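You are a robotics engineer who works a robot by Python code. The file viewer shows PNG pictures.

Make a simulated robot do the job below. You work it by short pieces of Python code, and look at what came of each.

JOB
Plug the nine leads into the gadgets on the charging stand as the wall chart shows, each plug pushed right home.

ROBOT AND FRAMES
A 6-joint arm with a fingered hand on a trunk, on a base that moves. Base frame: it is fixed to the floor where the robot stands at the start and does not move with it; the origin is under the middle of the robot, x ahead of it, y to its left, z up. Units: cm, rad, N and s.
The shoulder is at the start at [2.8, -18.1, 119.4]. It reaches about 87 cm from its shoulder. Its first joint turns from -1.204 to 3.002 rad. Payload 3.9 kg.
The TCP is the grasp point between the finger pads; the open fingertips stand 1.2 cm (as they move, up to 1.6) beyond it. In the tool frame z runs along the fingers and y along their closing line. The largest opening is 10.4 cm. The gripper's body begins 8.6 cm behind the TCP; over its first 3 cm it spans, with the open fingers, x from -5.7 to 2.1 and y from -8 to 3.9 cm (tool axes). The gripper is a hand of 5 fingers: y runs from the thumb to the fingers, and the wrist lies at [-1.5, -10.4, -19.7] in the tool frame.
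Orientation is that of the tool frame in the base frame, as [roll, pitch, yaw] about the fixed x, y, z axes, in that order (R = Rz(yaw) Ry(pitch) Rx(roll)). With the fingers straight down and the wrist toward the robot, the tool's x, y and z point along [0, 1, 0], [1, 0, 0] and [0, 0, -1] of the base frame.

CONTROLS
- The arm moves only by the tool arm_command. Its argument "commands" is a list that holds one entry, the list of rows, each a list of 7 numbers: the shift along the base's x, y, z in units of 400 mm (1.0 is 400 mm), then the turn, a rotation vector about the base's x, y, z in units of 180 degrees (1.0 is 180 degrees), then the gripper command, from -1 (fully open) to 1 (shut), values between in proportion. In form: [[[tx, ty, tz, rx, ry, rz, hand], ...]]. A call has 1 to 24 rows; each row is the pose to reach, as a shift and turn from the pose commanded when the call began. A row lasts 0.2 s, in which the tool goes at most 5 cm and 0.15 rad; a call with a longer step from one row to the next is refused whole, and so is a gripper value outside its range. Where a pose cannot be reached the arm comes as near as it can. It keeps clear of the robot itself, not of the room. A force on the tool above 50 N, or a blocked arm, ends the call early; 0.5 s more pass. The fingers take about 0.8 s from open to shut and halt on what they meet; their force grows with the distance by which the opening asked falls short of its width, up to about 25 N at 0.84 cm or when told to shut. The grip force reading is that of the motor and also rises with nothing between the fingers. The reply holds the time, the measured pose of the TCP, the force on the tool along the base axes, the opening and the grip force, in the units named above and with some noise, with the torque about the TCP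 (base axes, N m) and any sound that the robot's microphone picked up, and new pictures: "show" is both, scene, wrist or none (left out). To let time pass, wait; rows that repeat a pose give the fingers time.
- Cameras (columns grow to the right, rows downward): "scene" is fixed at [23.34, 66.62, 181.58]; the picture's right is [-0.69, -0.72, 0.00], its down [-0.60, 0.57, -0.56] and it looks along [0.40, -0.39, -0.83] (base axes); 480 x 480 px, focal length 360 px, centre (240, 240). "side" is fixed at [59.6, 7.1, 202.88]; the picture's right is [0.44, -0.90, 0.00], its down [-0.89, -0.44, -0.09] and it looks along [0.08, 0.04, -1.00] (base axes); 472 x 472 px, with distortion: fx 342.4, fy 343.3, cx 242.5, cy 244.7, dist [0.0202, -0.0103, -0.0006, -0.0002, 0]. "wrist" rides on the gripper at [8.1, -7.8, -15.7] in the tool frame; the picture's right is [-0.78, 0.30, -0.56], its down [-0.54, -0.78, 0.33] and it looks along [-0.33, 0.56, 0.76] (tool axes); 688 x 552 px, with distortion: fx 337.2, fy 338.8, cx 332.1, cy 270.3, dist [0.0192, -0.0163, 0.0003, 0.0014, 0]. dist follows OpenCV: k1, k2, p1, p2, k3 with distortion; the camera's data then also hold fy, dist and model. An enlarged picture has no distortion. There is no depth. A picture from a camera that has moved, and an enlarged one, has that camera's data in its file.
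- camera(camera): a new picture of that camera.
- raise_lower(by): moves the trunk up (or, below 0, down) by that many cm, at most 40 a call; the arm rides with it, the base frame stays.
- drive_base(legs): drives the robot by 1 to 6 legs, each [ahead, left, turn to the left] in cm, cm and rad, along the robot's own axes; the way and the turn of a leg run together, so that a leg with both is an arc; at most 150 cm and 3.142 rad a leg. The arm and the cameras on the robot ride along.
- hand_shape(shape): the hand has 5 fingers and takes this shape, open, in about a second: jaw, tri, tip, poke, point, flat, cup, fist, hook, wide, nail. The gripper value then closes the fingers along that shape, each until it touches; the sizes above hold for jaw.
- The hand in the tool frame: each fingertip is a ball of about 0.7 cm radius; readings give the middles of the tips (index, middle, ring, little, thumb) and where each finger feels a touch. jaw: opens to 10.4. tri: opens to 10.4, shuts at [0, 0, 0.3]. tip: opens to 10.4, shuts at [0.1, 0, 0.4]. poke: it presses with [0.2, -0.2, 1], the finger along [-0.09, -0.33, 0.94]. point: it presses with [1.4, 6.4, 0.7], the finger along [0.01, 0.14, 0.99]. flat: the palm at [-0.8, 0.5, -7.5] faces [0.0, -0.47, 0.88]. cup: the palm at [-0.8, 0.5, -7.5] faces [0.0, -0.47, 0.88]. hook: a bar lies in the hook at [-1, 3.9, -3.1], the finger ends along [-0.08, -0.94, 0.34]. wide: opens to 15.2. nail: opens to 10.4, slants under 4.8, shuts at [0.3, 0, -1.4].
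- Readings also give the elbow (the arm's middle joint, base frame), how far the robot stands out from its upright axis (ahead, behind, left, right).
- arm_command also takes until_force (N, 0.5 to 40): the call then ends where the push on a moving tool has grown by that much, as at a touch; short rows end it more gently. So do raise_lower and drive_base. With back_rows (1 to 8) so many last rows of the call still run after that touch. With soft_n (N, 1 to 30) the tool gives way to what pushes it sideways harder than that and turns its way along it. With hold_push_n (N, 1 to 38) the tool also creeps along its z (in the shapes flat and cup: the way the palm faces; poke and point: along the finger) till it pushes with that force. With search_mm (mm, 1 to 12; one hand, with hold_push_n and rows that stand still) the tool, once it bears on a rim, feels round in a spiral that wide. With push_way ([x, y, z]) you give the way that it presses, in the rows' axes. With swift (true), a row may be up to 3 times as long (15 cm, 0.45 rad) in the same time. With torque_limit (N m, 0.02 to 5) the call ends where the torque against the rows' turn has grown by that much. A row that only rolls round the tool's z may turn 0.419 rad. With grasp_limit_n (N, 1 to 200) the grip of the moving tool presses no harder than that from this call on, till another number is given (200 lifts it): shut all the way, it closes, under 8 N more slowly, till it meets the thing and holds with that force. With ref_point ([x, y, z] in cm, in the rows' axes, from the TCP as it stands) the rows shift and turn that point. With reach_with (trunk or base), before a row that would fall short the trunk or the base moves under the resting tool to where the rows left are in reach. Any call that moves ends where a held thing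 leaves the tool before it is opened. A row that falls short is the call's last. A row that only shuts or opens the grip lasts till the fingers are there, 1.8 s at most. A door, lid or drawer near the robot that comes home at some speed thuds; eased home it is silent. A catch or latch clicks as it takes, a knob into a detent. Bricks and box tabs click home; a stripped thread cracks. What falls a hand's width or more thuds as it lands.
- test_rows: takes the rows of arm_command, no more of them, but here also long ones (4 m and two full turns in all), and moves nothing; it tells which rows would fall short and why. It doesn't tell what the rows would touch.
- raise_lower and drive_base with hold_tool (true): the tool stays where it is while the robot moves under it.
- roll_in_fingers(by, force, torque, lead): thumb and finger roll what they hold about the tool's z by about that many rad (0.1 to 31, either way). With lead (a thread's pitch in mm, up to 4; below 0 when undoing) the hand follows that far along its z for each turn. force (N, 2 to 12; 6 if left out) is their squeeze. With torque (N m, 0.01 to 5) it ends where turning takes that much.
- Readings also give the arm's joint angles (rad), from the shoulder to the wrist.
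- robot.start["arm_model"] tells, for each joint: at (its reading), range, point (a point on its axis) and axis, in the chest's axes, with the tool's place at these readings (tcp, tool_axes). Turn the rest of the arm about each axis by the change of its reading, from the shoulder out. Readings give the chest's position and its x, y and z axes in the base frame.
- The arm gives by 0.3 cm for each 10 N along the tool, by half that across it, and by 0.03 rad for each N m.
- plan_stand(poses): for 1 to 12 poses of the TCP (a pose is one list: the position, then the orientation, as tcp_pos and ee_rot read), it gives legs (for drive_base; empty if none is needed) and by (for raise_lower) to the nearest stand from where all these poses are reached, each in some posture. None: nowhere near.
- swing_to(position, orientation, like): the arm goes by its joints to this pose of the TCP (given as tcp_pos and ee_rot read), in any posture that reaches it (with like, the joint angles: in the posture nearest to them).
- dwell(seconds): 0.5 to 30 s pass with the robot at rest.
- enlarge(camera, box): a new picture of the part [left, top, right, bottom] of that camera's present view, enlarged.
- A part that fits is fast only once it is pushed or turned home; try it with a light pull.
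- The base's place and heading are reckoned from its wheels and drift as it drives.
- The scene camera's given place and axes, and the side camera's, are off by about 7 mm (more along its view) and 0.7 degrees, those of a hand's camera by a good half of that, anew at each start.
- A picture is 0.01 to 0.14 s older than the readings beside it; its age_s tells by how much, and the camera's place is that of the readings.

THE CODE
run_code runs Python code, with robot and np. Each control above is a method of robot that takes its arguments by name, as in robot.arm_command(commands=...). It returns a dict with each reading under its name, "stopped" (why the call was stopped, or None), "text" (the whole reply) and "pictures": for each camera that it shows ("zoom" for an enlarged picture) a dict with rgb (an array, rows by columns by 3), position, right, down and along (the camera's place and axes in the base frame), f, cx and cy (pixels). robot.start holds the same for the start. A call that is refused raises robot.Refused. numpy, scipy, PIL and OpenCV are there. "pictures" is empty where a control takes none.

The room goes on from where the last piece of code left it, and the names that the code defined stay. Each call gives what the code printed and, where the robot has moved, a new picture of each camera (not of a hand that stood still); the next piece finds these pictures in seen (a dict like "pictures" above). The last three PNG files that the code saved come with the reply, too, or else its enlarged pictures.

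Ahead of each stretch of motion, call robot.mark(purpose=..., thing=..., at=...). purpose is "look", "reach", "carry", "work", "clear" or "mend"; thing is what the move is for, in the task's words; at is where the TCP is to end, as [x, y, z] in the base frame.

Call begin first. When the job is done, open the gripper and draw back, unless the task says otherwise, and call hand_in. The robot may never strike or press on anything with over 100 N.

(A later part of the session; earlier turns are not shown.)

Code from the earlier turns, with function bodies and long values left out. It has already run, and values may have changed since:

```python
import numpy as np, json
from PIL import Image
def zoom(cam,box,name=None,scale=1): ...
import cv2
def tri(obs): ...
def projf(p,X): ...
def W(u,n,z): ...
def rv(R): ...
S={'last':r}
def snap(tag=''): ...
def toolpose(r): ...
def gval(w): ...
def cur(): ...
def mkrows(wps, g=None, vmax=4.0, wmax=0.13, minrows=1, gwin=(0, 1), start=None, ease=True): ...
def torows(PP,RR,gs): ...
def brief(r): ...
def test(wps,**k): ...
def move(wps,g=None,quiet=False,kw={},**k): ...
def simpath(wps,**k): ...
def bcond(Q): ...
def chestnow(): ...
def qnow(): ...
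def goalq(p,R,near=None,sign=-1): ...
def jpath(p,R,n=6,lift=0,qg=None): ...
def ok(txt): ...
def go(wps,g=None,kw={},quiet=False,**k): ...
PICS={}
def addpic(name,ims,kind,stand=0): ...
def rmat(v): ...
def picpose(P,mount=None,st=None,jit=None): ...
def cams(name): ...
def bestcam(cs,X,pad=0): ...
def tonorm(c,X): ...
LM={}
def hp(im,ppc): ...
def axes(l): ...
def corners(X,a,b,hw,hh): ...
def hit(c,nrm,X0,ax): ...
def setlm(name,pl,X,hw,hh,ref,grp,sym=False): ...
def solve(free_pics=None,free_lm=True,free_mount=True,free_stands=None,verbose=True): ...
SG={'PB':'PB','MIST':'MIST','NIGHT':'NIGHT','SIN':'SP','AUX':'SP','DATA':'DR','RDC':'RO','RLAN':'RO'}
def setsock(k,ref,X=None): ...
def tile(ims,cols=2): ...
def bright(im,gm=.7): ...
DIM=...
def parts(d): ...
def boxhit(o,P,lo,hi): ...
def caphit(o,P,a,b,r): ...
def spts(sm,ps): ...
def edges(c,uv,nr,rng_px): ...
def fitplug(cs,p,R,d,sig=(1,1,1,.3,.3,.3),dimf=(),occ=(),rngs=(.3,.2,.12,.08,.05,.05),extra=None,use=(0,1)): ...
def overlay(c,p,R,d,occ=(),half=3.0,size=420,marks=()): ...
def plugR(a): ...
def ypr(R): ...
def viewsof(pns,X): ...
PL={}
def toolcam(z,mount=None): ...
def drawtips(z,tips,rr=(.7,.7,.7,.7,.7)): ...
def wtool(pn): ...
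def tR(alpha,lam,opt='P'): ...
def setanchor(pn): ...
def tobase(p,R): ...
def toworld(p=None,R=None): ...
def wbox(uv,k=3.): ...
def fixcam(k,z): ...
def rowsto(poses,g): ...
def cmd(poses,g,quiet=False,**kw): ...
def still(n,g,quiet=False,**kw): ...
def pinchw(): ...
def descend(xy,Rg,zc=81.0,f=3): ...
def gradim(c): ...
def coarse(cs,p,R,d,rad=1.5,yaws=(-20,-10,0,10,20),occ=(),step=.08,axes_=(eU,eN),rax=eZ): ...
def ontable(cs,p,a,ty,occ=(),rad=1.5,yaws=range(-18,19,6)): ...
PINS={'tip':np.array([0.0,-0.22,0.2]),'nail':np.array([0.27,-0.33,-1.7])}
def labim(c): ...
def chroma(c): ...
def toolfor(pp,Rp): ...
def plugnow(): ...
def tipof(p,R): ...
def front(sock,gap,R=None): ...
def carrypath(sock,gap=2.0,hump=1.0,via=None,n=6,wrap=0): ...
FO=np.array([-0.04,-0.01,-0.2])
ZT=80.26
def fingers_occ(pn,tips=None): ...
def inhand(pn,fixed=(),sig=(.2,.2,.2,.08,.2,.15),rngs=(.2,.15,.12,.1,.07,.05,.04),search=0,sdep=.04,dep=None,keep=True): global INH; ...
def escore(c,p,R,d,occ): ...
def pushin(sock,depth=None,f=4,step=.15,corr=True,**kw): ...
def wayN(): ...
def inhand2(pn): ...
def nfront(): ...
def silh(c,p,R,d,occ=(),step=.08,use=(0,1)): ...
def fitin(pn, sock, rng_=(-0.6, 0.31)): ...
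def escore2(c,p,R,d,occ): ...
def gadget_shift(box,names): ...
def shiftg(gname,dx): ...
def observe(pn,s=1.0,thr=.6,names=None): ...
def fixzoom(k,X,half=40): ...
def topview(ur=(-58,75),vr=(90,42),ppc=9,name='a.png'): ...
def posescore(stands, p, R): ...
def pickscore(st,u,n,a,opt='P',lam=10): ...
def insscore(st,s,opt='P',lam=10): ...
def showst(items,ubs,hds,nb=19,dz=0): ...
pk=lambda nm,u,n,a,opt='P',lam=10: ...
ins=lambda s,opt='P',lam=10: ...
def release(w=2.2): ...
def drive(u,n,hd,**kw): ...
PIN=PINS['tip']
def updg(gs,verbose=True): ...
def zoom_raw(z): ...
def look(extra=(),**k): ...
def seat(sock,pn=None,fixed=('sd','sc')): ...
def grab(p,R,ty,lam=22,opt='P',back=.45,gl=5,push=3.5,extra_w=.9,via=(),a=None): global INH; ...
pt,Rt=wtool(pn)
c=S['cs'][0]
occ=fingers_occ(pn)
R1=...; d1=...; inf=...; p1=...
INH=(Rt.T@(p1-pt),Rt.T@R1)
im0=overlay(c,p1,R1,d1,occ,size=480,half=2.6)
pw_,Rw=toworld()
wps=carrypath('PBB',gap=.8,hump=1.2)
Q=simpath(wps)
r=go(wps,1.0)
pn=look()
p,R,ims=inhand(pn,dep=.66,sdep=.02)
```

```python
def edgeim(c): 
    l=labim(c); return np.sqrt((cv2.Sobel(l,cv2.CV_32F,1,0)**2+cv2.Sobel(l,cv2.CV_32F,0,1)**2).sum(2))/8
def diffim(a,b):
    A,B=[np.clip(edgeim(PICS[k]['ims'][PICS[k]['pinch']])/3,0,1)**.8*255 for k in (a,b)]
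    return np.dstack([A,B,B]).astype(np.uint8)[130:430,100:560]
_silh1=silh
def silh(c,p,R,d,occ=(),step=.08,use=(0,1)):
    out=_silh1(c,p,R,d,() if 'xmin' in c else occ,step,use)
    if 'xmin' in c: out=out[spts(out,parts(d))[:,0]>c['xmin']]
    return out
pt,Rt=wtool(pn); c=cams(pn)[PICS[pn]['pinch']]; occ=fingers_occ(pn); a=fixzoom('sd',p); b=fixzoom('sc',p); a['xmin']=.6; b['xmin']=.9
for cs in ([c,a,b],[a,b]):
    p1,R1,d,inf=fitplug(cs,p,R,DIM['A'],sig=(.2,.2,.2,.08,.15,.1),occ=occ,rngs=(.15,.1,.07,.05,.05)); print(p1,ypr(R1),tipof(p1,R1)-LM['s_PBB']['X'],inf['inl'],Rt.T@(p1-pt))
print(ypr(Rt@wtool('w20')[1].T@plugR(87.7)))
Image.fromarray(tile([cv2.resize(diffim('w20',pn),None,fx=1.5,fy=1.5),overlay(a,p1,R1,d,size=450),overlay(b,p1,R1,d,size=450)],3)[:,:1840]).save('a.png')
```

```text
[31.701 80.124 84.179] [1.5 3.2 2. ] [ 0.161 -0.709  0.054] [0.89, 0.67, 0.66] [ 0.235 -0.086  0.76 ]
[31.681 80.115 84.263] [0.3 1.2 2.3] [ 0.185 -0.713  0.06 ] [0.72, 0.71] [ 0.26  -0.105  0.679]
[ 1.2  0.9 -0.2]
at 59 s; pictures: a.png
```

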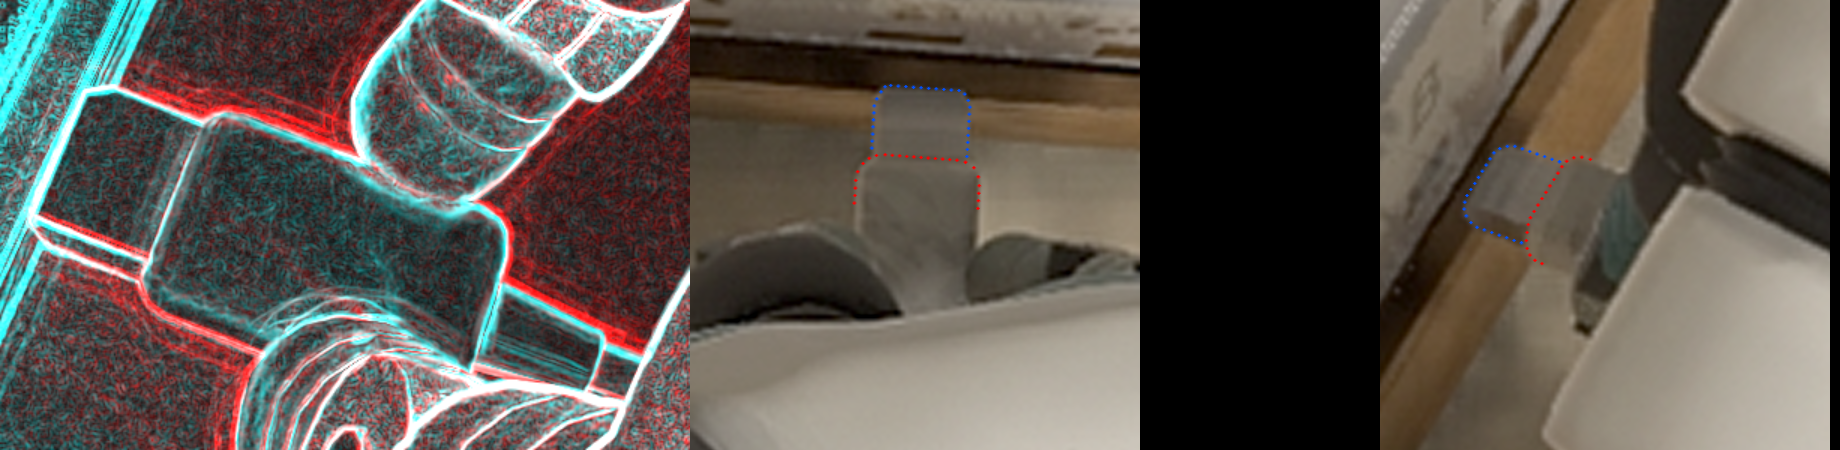

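```python
R1=plugR(1.0)@rmat([0,-np.radians(1.2),0]); d=DIM['A']
p1=LM['s_PBB']['X']+[.17,-.71,.055]-R1[:,0]*(d['L']/2+d['ml']); INH=(Rt.T@(p1-pt),Rt.T@R1); print(INH[0])
robot.mark(purpose='work',thing='big white plug into MINI COMPUTER B',at=list(W(31.2,81.2,84.8)))
r=pushin('PBB',f=3.5); print(r['fingertips'])
updg(['PC']); pn=look(); p,R,im=fitin(pn,'PBB')
Image.fromarray(tile([im,overlay(fixzoom('sd',p),p,R,d,size=480),overlay(fixzoom('sc',p),p,R,d,size=480)],3)).save('a.png')
```

```text
[ 0.262 -0.095  0.684]
t 61.4 tcp [31.129 80.48  84.89 ] F [ 1.354 -2.031  0.   ] w 1.26 gf 4.8 q [ 0.623 -0.014  1.304 -0.663 -1.478  1.623] stop stopped in row 9: the force on the tool changed by as much as was asked; the commanded pose now lies on the row's line, as far along as the tool got
    ['touch: [[0.01, 0.79, 0.48], -, -, -, [-0.14, -0.8, 0.48]]', "joints allow a turn about the tool's z of: [1.571, -4.363]", "stopped in row 9: the force on the tool changed by as much as was asked; the commanded pose now lies on the row's line, as far along as the tool got"]
tip-socket [-0.124  0.269  0.12 ] home at 0.94
[[0.13, 1.2, 0.44], [-0.8, -0.19, -5.7], [-2.54, -0.67, -6.27], [-3.67, -0.65, -6.87], [-0.03, -1.41, 0.18]]
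PC shift [-0.009  0.008] turn 0.00 deg 3
w23 n 9 jit [ 0.019  0.125 -0.048  0.001 -0.    -0.002] tool [31.598 80.596 84.78 ]
fit 3.3 [31.537 80.987 84.197] [3.7 1.3 1. ] tip-socket [-0.091  0.153 -0.004] depth by centre 0.16 of 0.94 [0.91] inhand [ 0.137 -0.059  0.689]
at 61 s; pictures: scene, wrist, side, a.png
```

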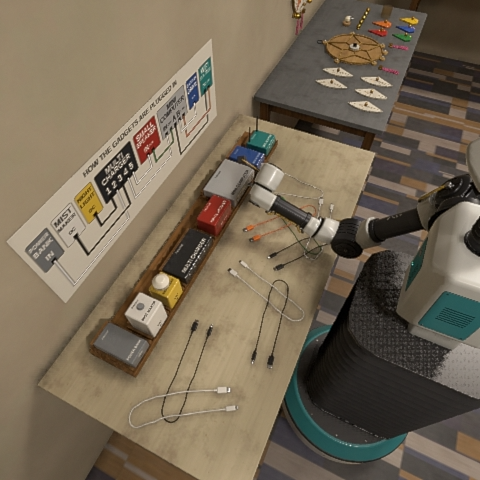

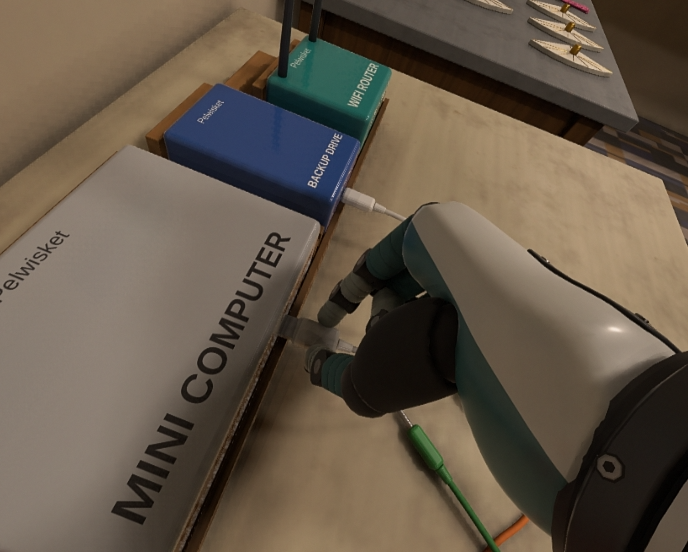

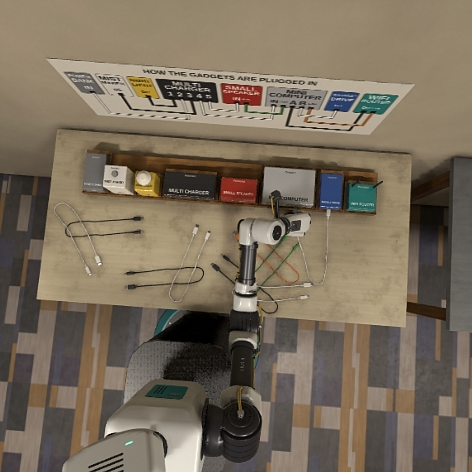

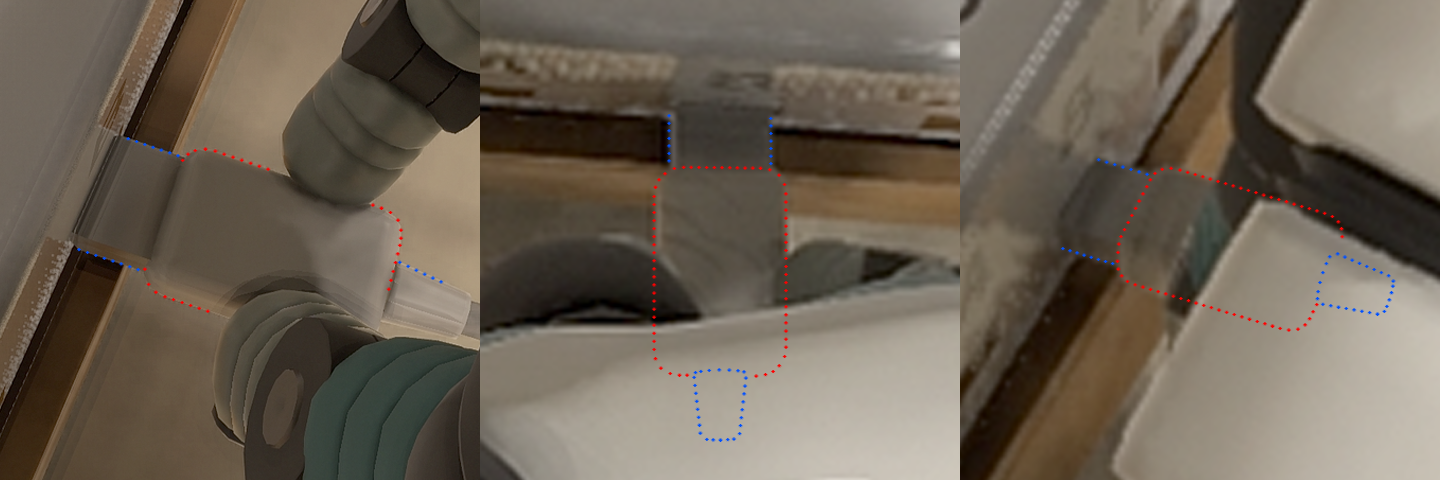

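```python
def setinh(pn,p,R):
    global INH
    pt,Rt=wtool(pn); INH=(Rt.T@(p-pt),Rt.T@R)
setinh(pn,p,R)
r=still(6,1.0,grasp_limit_n=9,hold_push_n=9,push_way=wayN()); print(r['fingertips'])
updg(['PC']); pn=look(); p,R,im=fitin(pn,'PBB')
Image.fromarray(tile([im,overlay(fixzoom('sd',p),p,R,d,size=480),overlay(fixzoom('sc',p),p,R,d,size=480)],3)).save('a.png')
```

```text
t 62.6 tcp [31.025 80.928 84.61 ] F [-0.089 -0.502  0.   ] w 0.02 gf 5.6 q [ 0.628 -0.014  1.292 -0.663 -1.471  1.627] stop stopped in row 4: the held thing left the tool; the commanded pose is now the measured one
    ['mean force: [-1.95, -1.08, 0.6]', "joints allow a turn about the tool's z of: [1.571, -4.363]", 'stopped in row 4: the held thing left the tool; the commanded pose is now the measured one']
[[-0.02, 0.54, 0.35], [-0.83, -0.34, -4.68], [-2.37, -0.79, -5.47], [-3.69, -0.83, -6.23], [0.01, -0.67, 0.28]]
PC shift [-0.027  0.088] turn 0.12 deg 3
w24 n 9 jit [-0.046 -0.004  0.041  0.    -0.    -0.002] tool [31.523 80.878 84.668]
fit 2.35 [31.258 81.63  84.213] [-0.6  3.2  1.1] tip-socket [-0.195  0.715  0.087] depth by centre 0.72 of 0.94 [0.33] inhand [ 0.522 -0.255  0.71 ]
at 63 s; pictures: scene, wrist, side, a.png
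```

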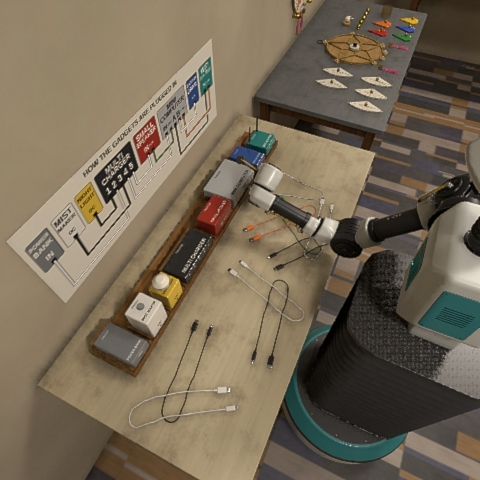

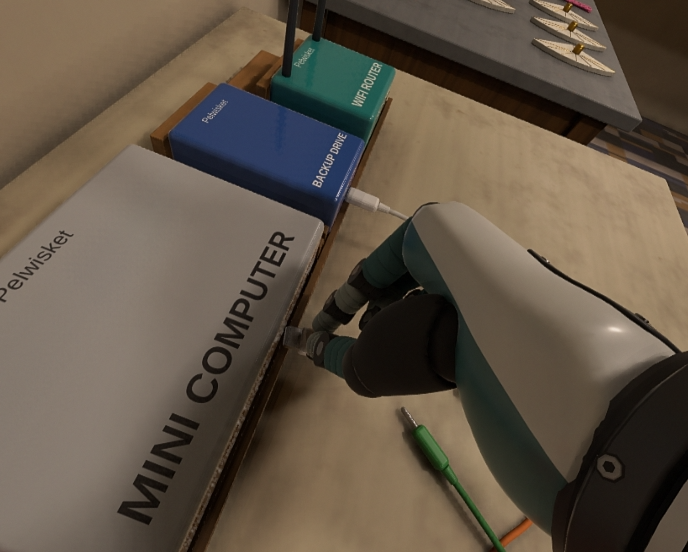

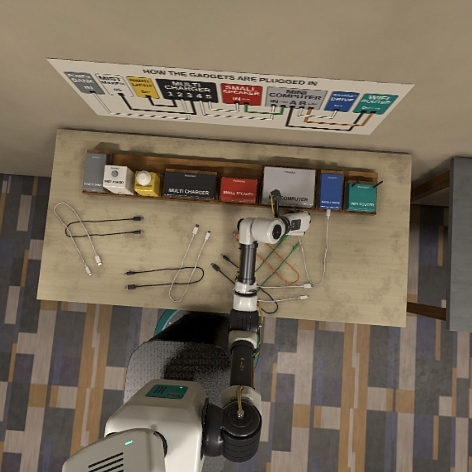

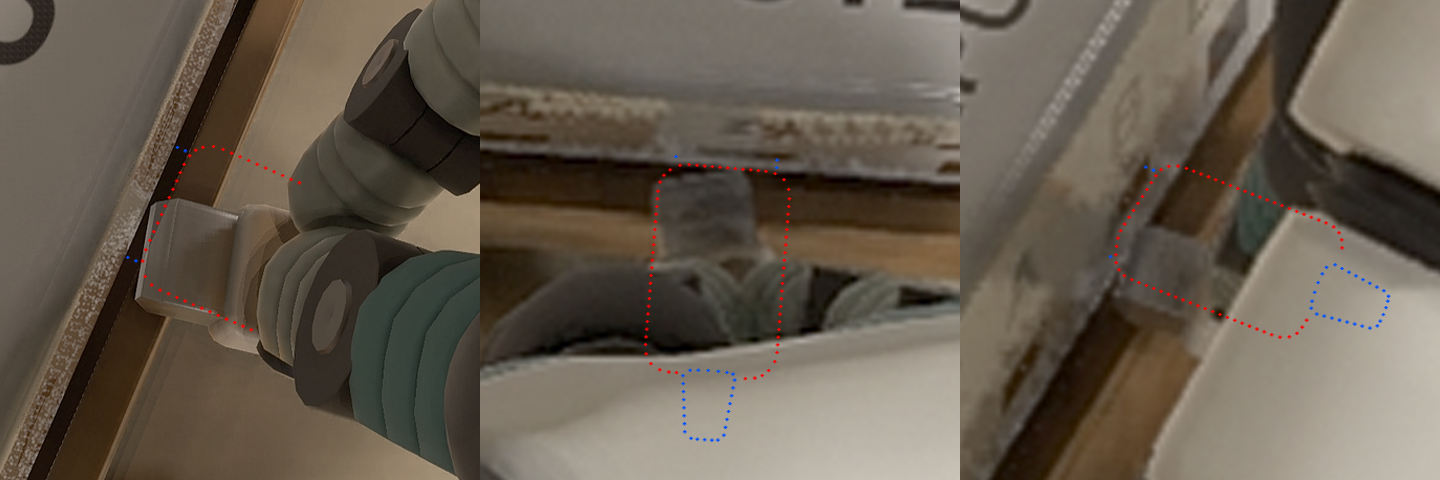

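```python
c=cams(pn)[PICS[pn]['pinch']]; occ=fingers_occ(pn); a=fixzoom('sd',p); b=fixzoom('sc',p); a['xmin']=1.2; b['xmin']=1.2
# rough tip place from the overlay crops
def uncrop(c,p,R,xy,half=3.0,size=480):
    uv=projf(c,p+R[:,0]*.4)[0]; sc_=c['f']/((p-c['position'])@c['along']); k=size/(2*half*sc_); return uv+(np.array(xy)-size/2)/k
X,e=tri([(c,uncrop(c,p,R,(148,255),2.6)),(a,uncrop(a,p,R,(222,180))),(b,uncrop(b,p,R,(165,262)))]); print('tip',X,e)
X2,e=tri([(c,uncrop(c,p,R,(228,268),2.6)),(a,uncrop(a,p,R,(228,255))),(b,uncrop(b,p,R,(238,278)))]); print('root',X2,e)
Image.fromarray(tile([bright(zoom('wrist',[250,280,420,420])['rgb'],.55),bright(zoom('scene',[225,165,285,225])['rgb'])])).save('a.png')
print(toworld()[0])
```

```text
tip [31.024 82.919 83.621] [0.07, 0.05, 0.04]
root [31.205 82.008 83.574] [0.04, 0.05, 0.03]
[31.523 80.878 84.668]
at 63 s; pictures: a.png
```

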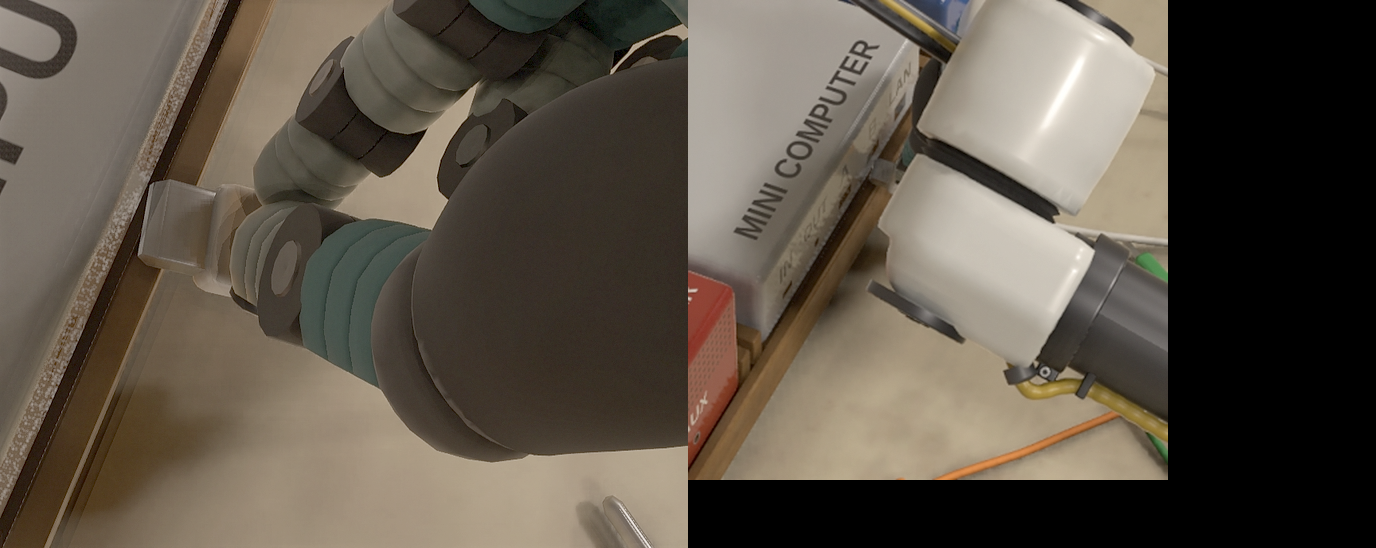

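```python
robot.mark(purpose='mend',thing='big white plug that slipped onto the lip',at=list(W(31,80,83.6)))
pw_,Rw=toworld(); r=cmd([tobase(pw_+[0,-.25*k,0],Rw) for k in (1,2,2)],gval(2.7))
pn=look(); c=cams(pn)[PICS[pn]['pinch']]; occ=fingers_occ(pn); d=DIM['A']
R0_=plugR(11)@rmat([0,-np.radians(4),0]); p0_=np.array([31.02,82.92,83.47])-R0_[:,0]*2.22
a=fixzoom('sd',p0_); b=fixzoom('sc',p0_); a['xmin']=.5; b['xmin']=.9
p,R,d,inf=fitplug([c,a,b],p0_,R0_,d,sig=(.3,.3,.3,.3,.3,.2),occ=occ,rngs=(.3,.25,.2,.15,.1,.07,.05,.05),use=(0,1,2)); print(p,ypr(R),tipof(p,R),inf['inl'])
Image.fromarray(tile([overlay(x,p,R,d,occ,size=480) for x in (c,a,b)],3)).save('a.png')
```

```text
t 63.7 tcp [30.878 80.277 84.73 ] F [ 0.077 -0.352 -0.3  ] w 2.7 gf 0.0 q [ 0.614 -0.016  1.316 -0.663 -1.48   1.621] stop None
    ["joints allow a turn about the tool's z of: [1.571, -4.363]"]
w25 n 9 jit [-0.004  0.055  0.032  0.001  0.    -0.   ] tool [31.468 80.406 84.684]
[31.566 80.879 82.932] [14.8 16.2 -4.7] [31.021 82.944 83.554] [0.78, 0.75, 0.54]
at 64 s; pictures: scene, wrist, side, a.png
```

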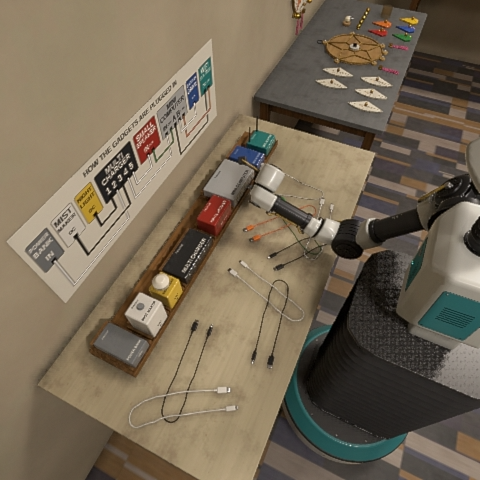

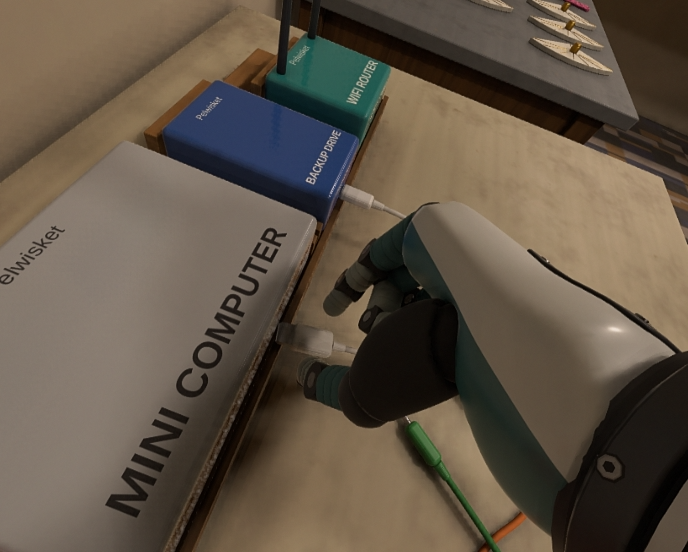

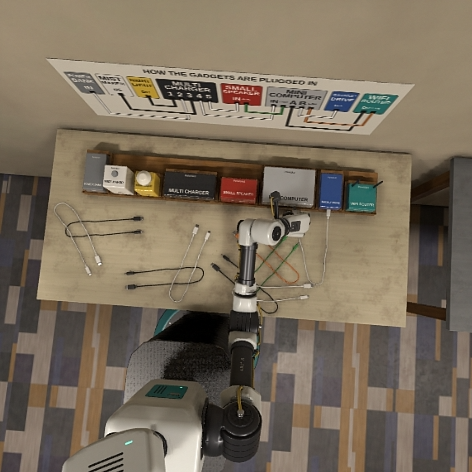

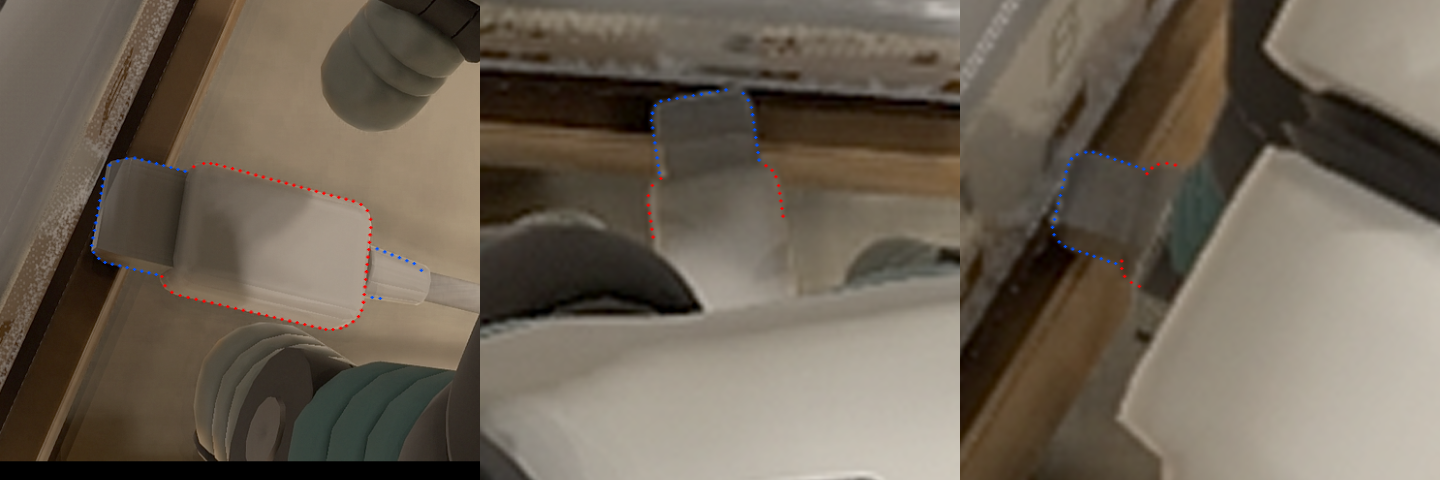

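```python
PINS['tip']=np.array([0.0,-0.08,0.17]); PIN=PINS['tip']
def relR(lam,opt='P'): return plugR(0).T@tR(0,lam,opt)
Rg=R@rmat([np.radians(2),0,0])@relR(18); x=p-R[:,0]*.4-R[:,2]*.03
r=go([tobase(x-Rg@PIN+[0,0,.6],Rg),tobase(x-Rg@PIN,Rg)],vmax=1.2,minrows=3)
r=still(1,1.0,grasp_limit_n=6); print(r['fingertips'])
pn=look(); setinh(pn,p,R); print(INH[0])
def fit3(pn,sig=(.2,.2,.2,.08,.08,.1),rngs=(.2,.15,.1,.07,.05,.05),fixed=('sd','sc'),xm=(.6,.9),sdep=.2,use=(0,1)):
    pt,Rt=wtool(pn); c=cams(pn)[PICS[pn]['pinch']]; occ=fingers_occ(pn); p,R=pt+Rt@INH[0],Rt@INH[1]; cs=[c]; d=DIM[S['ty']]; z0=INH[0][2]
    for k,m in zip(fixed,xm): a=fixzoom(k,p); a['xmin']=m; cs.append(a)
    p,R,d,inf=fitplug(cs,p,R,d,sig=sig,occ=occ,rngs=rngs,use=use,extra=lambda p,R:((Rt.T@(p-pt))[2]-z0)/sdep); setinh(pn,p,R)
    print('plug',p,ypr(R),'tip',tipof(p,R),inf['inl'],'inhand',INH[0])
    Image.fromarray(tile([overlay(x,p,R,d,occ,size=440) for x in cs],len(cs))).save('a.png'); return p,R
p,R=fit3(pn)
```

```text
t 64.9 tcp [31.391 80.27  82.99 ] F [ 0.988 -0.493 -0.4  ] w 2.74 gf 0.0 q [ 0.415  0.054  1.492 -0.529 -1.157  1.559] stop None
    ["joints allow a turn about the tool's z of: [1.745, -4.014]"]
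t 66.5 tcp [31.408 80.231 82.96 ] F [ 0.502 -0.089 -0.4  ] w 1.48 gf 5.5 q [ 0.414  0.054  1.492 -0.529 -1.159  1.559] stop None
    ['mean force: [-0.16, -0.05, -0.02]', 'touch: [[-0.04, 0.84, 0.28], -, -, -, [0.18, -0.66, 0.33]]', "joints allow a turn about the tool's z of: [1.745, -4.014]"]
[[0.11, 1.36, 0.33], [-0.85, -0.29, -5.23], [-2.49, -0.69, -6.04], [-3.6, -0.66, -6.6], [0.08, -1.28, 0.27]]
w26 n 25 jit [-0.111  0.157 -0.07   0.001 -0.    -0.002] tool [31.879 80.482 82.986]
[ 0.356 -0.21   0.297]
plug [31.894 80.892 82.844] [19.5 18.7 -6.9] tip [31.192 82.879 83.557] [0.85, 0.81, 0.51] inhand [0.243 0.107 0.344]
at 66 s; pictures: scene, wrist, side, a.png
```

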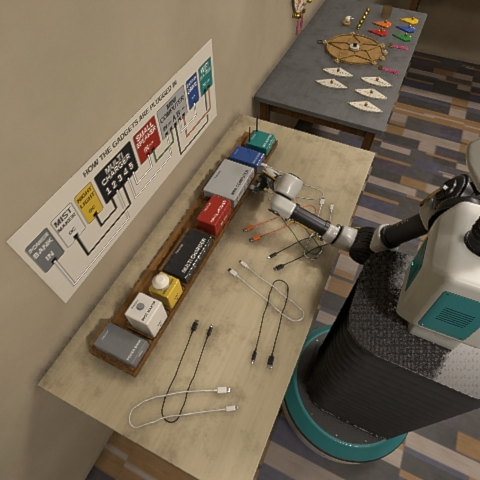

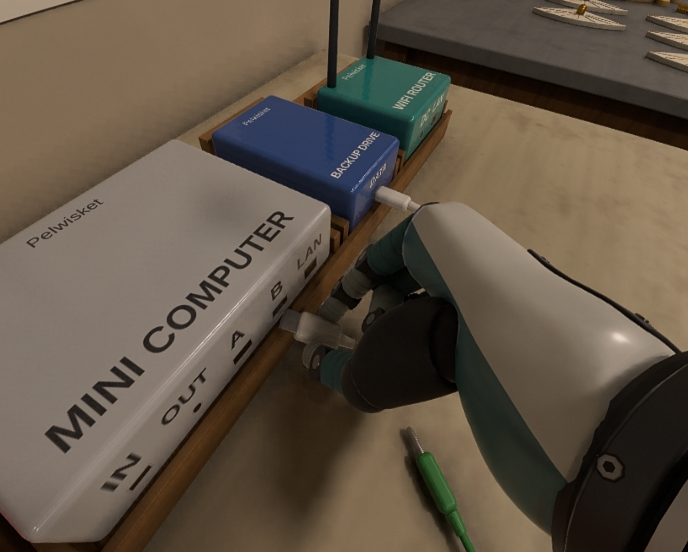

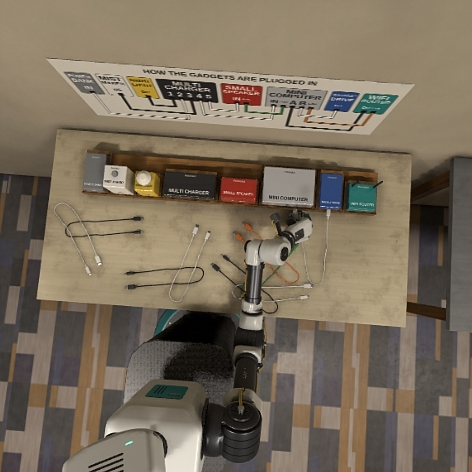

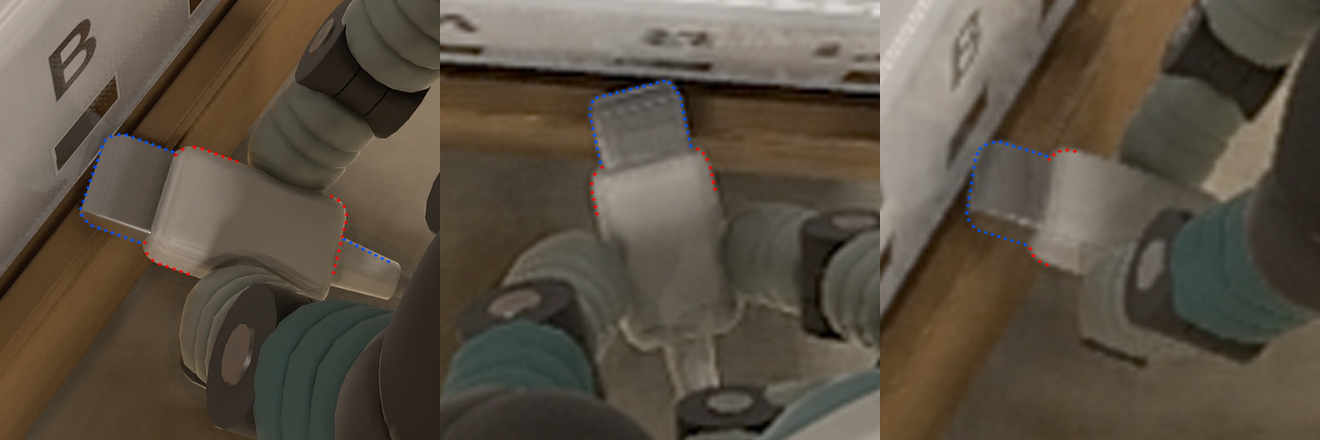

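```python
robot.mark(purpose='carry',thing='big white plug to MINI COMPUTER B',at=list(W(31.2,79.6,84.4)))
Rm=R@rmat(rv(R.T@plugR(0))*.5); tipm=np.array([31.35,82.45,84.0])
wps=[tobase(*toolfor(tipm-Rm[:,0]*2.22,Rm)),tobase(*toolfor(front('PBB',.6),plugR(0)))]
r=go(wps,1.0,kw=dict(grasp_limit_n=18),minrows=4); print(r['fingertips'])
pn=look(); p,R=fit3(pn); print(tipof(p,R)-LM['s_PBB']['X'])
```

```text
t 68.2 tcp [30.778 79.801 84.32 ] F [-0.17   0.389  0.5  ] w 1.19 gf 18.1 q [ 0.714 -0.012  1.196 -0.628 -1.628  1.637] stop None
    ['touch: [[0.2, 0.95, 0.28], -, -, -, [0.62, -0.74, 0.19]]', "joints allow a turn about the tool's z of: [1.222, -3.665]"]
[[0.09, 1.26, 0.33], [-0.93, -0.24, -5.95], [-2.6, -0.45, -6.6], [-3.67, -0.59, -6.95], [0.84, -1.1, 0.26]]
w27 n 8 jit [-0.091 -0.073  0.076 -0.001 -0.    -0.001] tool [31.298 79.868 84.396]
plug [31.424 80.317 84.083] [-0.2 -1.7  0.4] tip [31.434 82.541 84.018] [0.25, 0.12, 0.0] inhand [0.36  0.108 0.418]
[-0.041 -0.595 -0.233]
at 68 s; pictures: scene, wrist, side, a.png
```

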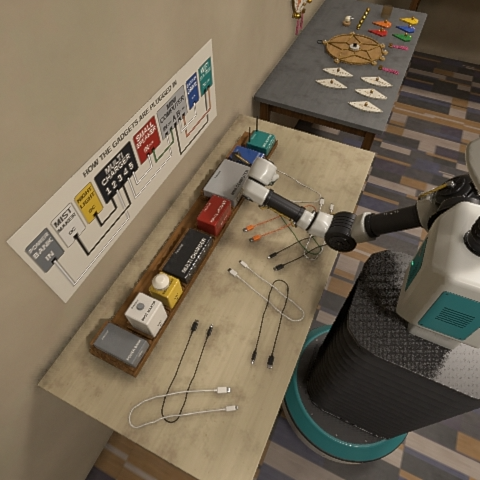

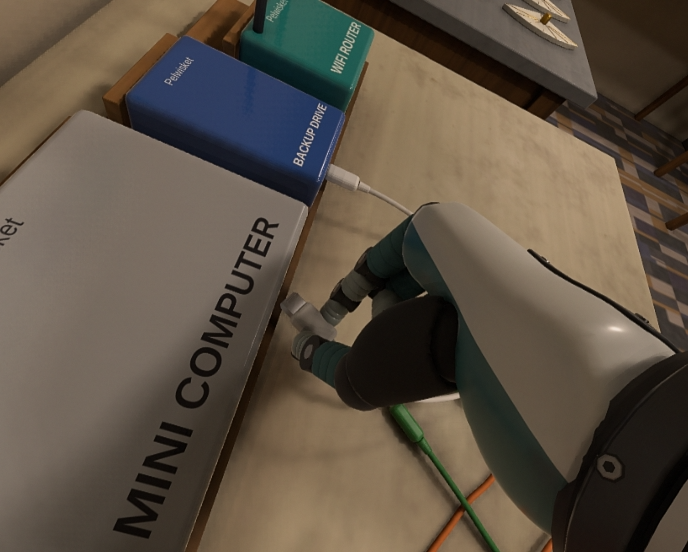

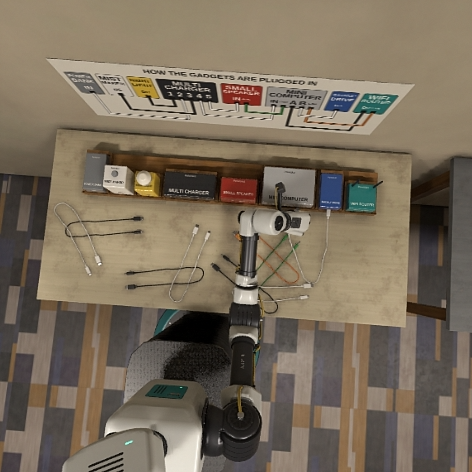

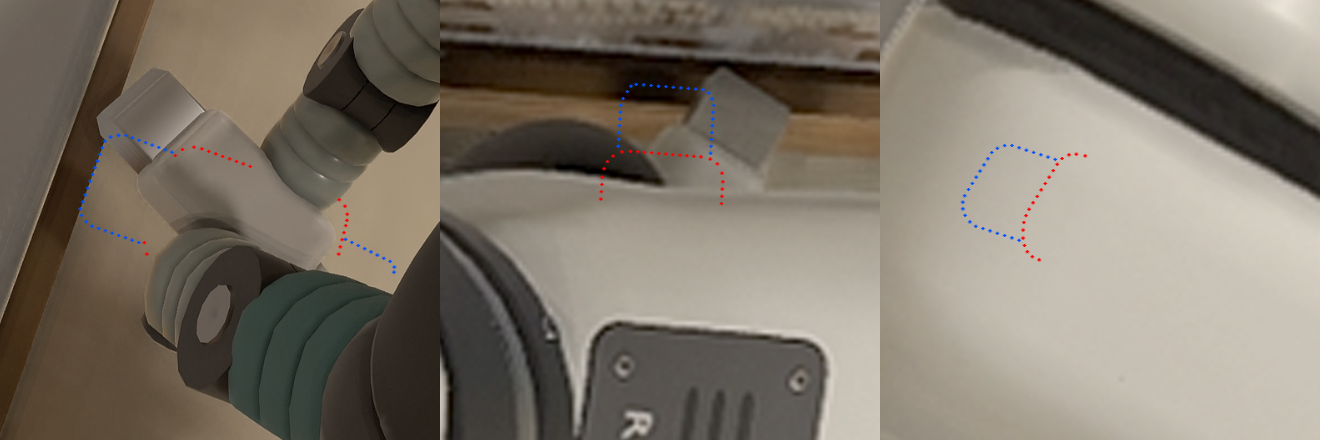

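```python
robot.mark(purpose='mend',thing='big white plug turned in the pinch',at=list(W(30.8,79.8,84.3)))
r=still(2,1.0,grasp_limit_n=6); print(r['fingertips'])
pn=look(); pt,Rt=wtool(pn); c=cams(pn)[PICS[pn]['pinch']]
p,R=coarse([c],pt+Rt@INH[0],Rt@INH[1],DIM['A'],.5,range(-32,9,4),step=.05); setinh(pn,p,R)
p,R=fit3(pn,fixed=('sd',),xm=(.9,),sig=(.2,.2,.2,.15,.15,.1)); print(tipof(p,R)-LM['s_PBB']['X'])
```

```text
t 69.1 tcp [30.778 79.855 84.32 ] F [ 0.316 -0.016  0.4  ] w 1.24 gf 6.7 q [ 0.714 -0.012  1.194 -0.628 -1.627  1.637] stop None
    ['mean force: [0.0, -0.06, -0.08]', 'touch: [[0.1, 0.88, 0.31], -, -, -, [0.1, -0.73, 0.29]]', "joints allow a turn about the tool's z of: [1.222, -3.665]"]
[[0.07, 1.39, 0.39], [-0.93, -0.24, -5.95], [-2.6, -0.45, -6.6], [-3.67, -0.59, -6.95], [0.05, -1.28, 0.25]]
w28 n 8 jit [-0.097 -0.076  0.076 -0.001 -0.    -0.001] tool [31.294 79.923 84.395]
plug [31.409 80.306 84.12 ] [-6.2  2.7  4.5] tip [31.65  82.516 84.225] [0.77, 0.52] inhand [0.306 0.1   0.364]
[ 0.175 -0.62  -0.026]
at 69 s; pictures: scene, wrist, side, a.png
```

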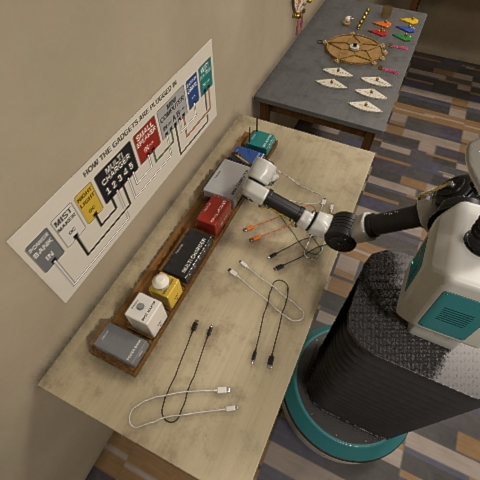

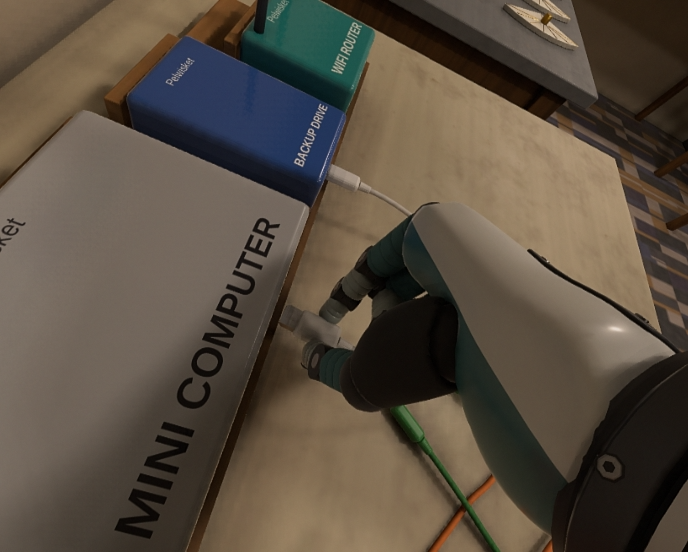

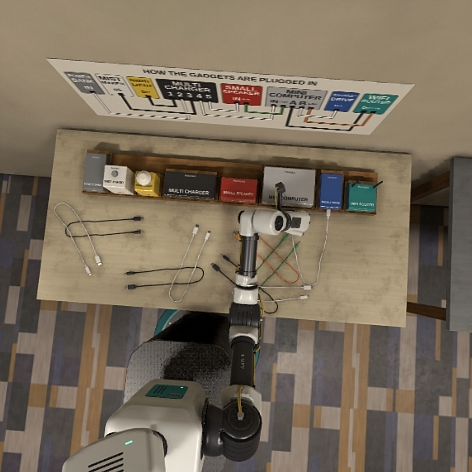

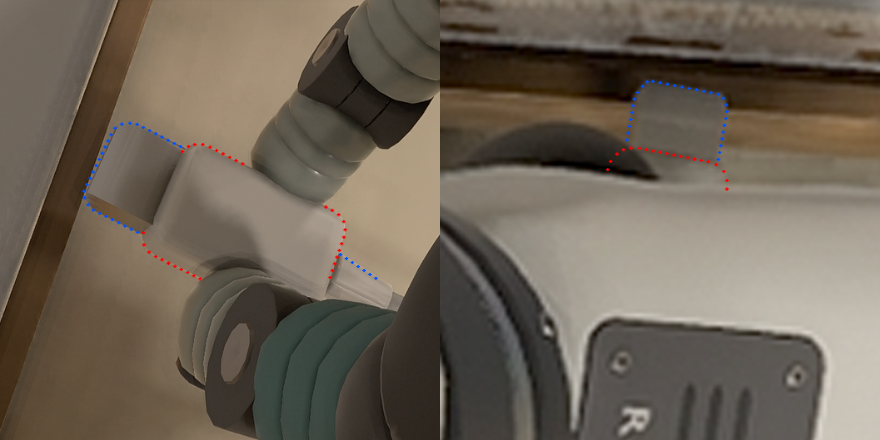

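```python
def pushin(sock,f=3.5,step=.15,turn=(.6,.6,1.),depth=None,**kw):
    # turn the plug square about its tip while the tip goes to the mouth, then straight in
    d=DIM[S['ty']]; p,R=plugnow(); X=LM['s_'+sock]['X']; t0=tipof(p,R); e=X-t0; Lt=d['L']/2+d['ml']
    w=rv(R.T@plugR(0))*np.array(turn); depth=d['ml']+.25 if depth is None else depth; L=e[1]+depth; n=int(np.ceil(L/step)); poses=[]
    for i in range(1,n+1):
        k=min(1,i*step/max(e[1]-.3,.15)); Rk=R@rmat(w*k); tk=t0+[e[0]*k,L*i/n,e[2]*k]
        poses.append(tobase(*toolfor(tk-Rk[:,0]*Lt,Rk)))
    r=cmd(poses,S['g'],until_force=f,**kw); print('tip-socket',tipof(*plugnow())-X,'home at',d['ml']); return r
def status(sock):
    updg([SG[sock]]); pn=look(); p,R,im=fitin(pn,sock); setinh(pn,p,R); d=DIM[S['ty']]
    Image.fromarray(tile([im,overlay(fixzoom('sd',p),p,R,d,size=480)],2)).save('a.png'); return p,R
robot.mark(purpose='work',thing='big white plug into MINI COMPUTER B',at=list(W(31.0,81.4,84.4)))
r=pushin('PBB'); p,R=status('PBB')
```

```text
t 71.5 tcp [30.791 80.687 84.51 ] F [ 0.897 -2.927 -0.3  ] w 1.25 gf 5.5 q [ 0.724 -0.014  1.162 -0.654 -1.567  1.55 ] stop stopped in row 10: the force on the tool changed by as much as was asked; the commanded pose now lies on the row's line, as far along as the tool got
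    ['touch: [[-0.02, 0.99, 0.45], -, -, -, [-0.01, -0.65, 0.4]]', "joints allow a turn about the tool's z of: [1.047, -3.316]", "stopped in row 10: the force on the tool changed by as much as was asked; the commanded pose now lies on the row's line, as far along as the tool got"]
tip-socket [-0.055  0.229  0.109] home at 0.94
PC shift [-0.028  0.088] turn 0.12 deg 3
w29 n 9 jit [ 0.052 -0.057  0.012 -0.     0.    -0.002] tool [31.412 80.83  84.524]
fit 3.27 [31.554 81.065 84.221] [ 3.3 -1.2  2.1] tip-socket [-0.049  0.149 -0.078] depth by centre 0.15 of 0.94 [0.95] inhand [0.152 0.148 0.351]
at 72 s; pictures: scene, wrist, side, a.png
```

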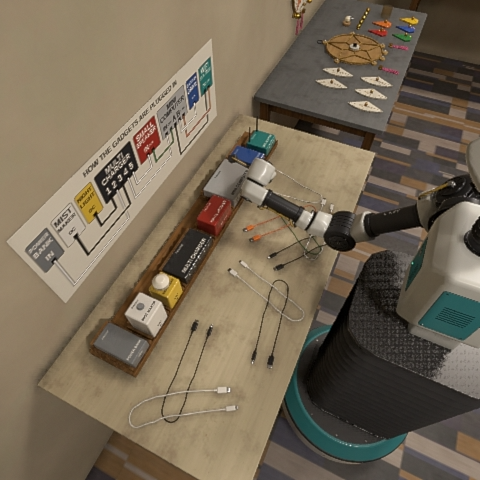

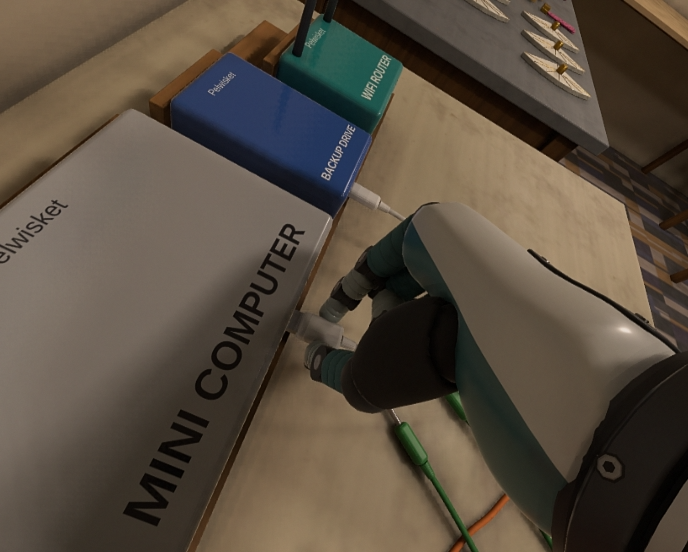

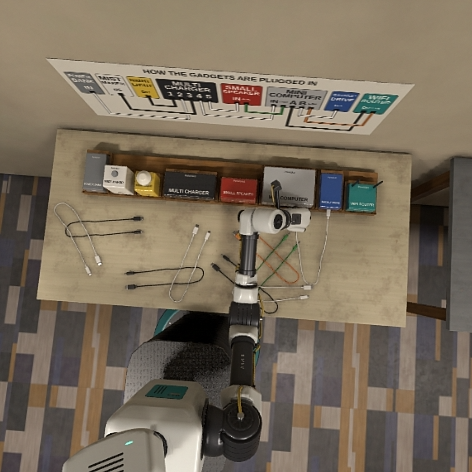

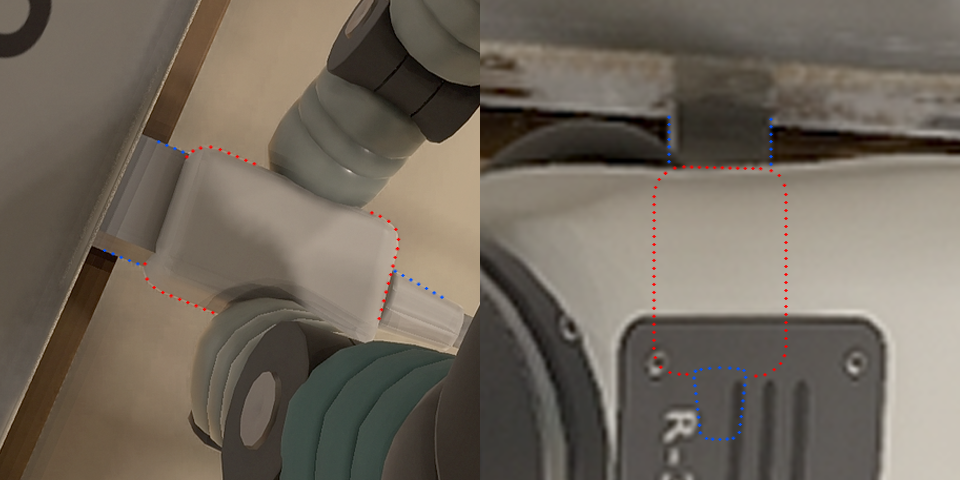

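```python
pw_,Rw=toworld(); r=cmd([tobase(pw_+[-.08*min(1,i/2),0,0],Rw) for i in range(1,7)],1.0,grasp_limit_n=10,hold_push_n=9,push_way=wayN()); print(r['fingertips'])
p,R=status('PBB')
```

```text
t 72.9 tcp [30.949 80.98  84.52 ] F [ 2.637 -6.719  0.   ] w 1.29 gf 10.0 q [ 0.737 -0.016  1.14  -0.656 -1.564  1.548] stop None
    ['mean force: [-4.36, -3.85, 0.39]', 'touch: [[0.05, 1.07, 0.45], -, -, -, [-0.07, -0.64, 0.33]]', "joints allow a turn about the tool's z of: [0.873, -3.316]"]
[[0.07, 1.45, 0.4], [-0.93, -0.24, -5.95], [-2.6, -0.45, -6.6], [-3.67, -0.59, -6.95], [-0.05, -1.29, 0.27]]
PC shift [-0.05   0.107] turn -0.00 deg 3
w30 n 9 jit [ 0.007 -0.064  0.015 -0.    -0.    -0.003] tool [31.405 81.026 84.502]
fit 3.22 [31.591 81.215 84.204] [ 3.7 -2.4  2.5] tip-socket [ 0.005  0.281 -0.139] depth by centre 0.29 of 0.94 [0.92] inhand [0.109 0.19  0.334]
at 73 s; pictures: scene, wrist, side, a.png
```

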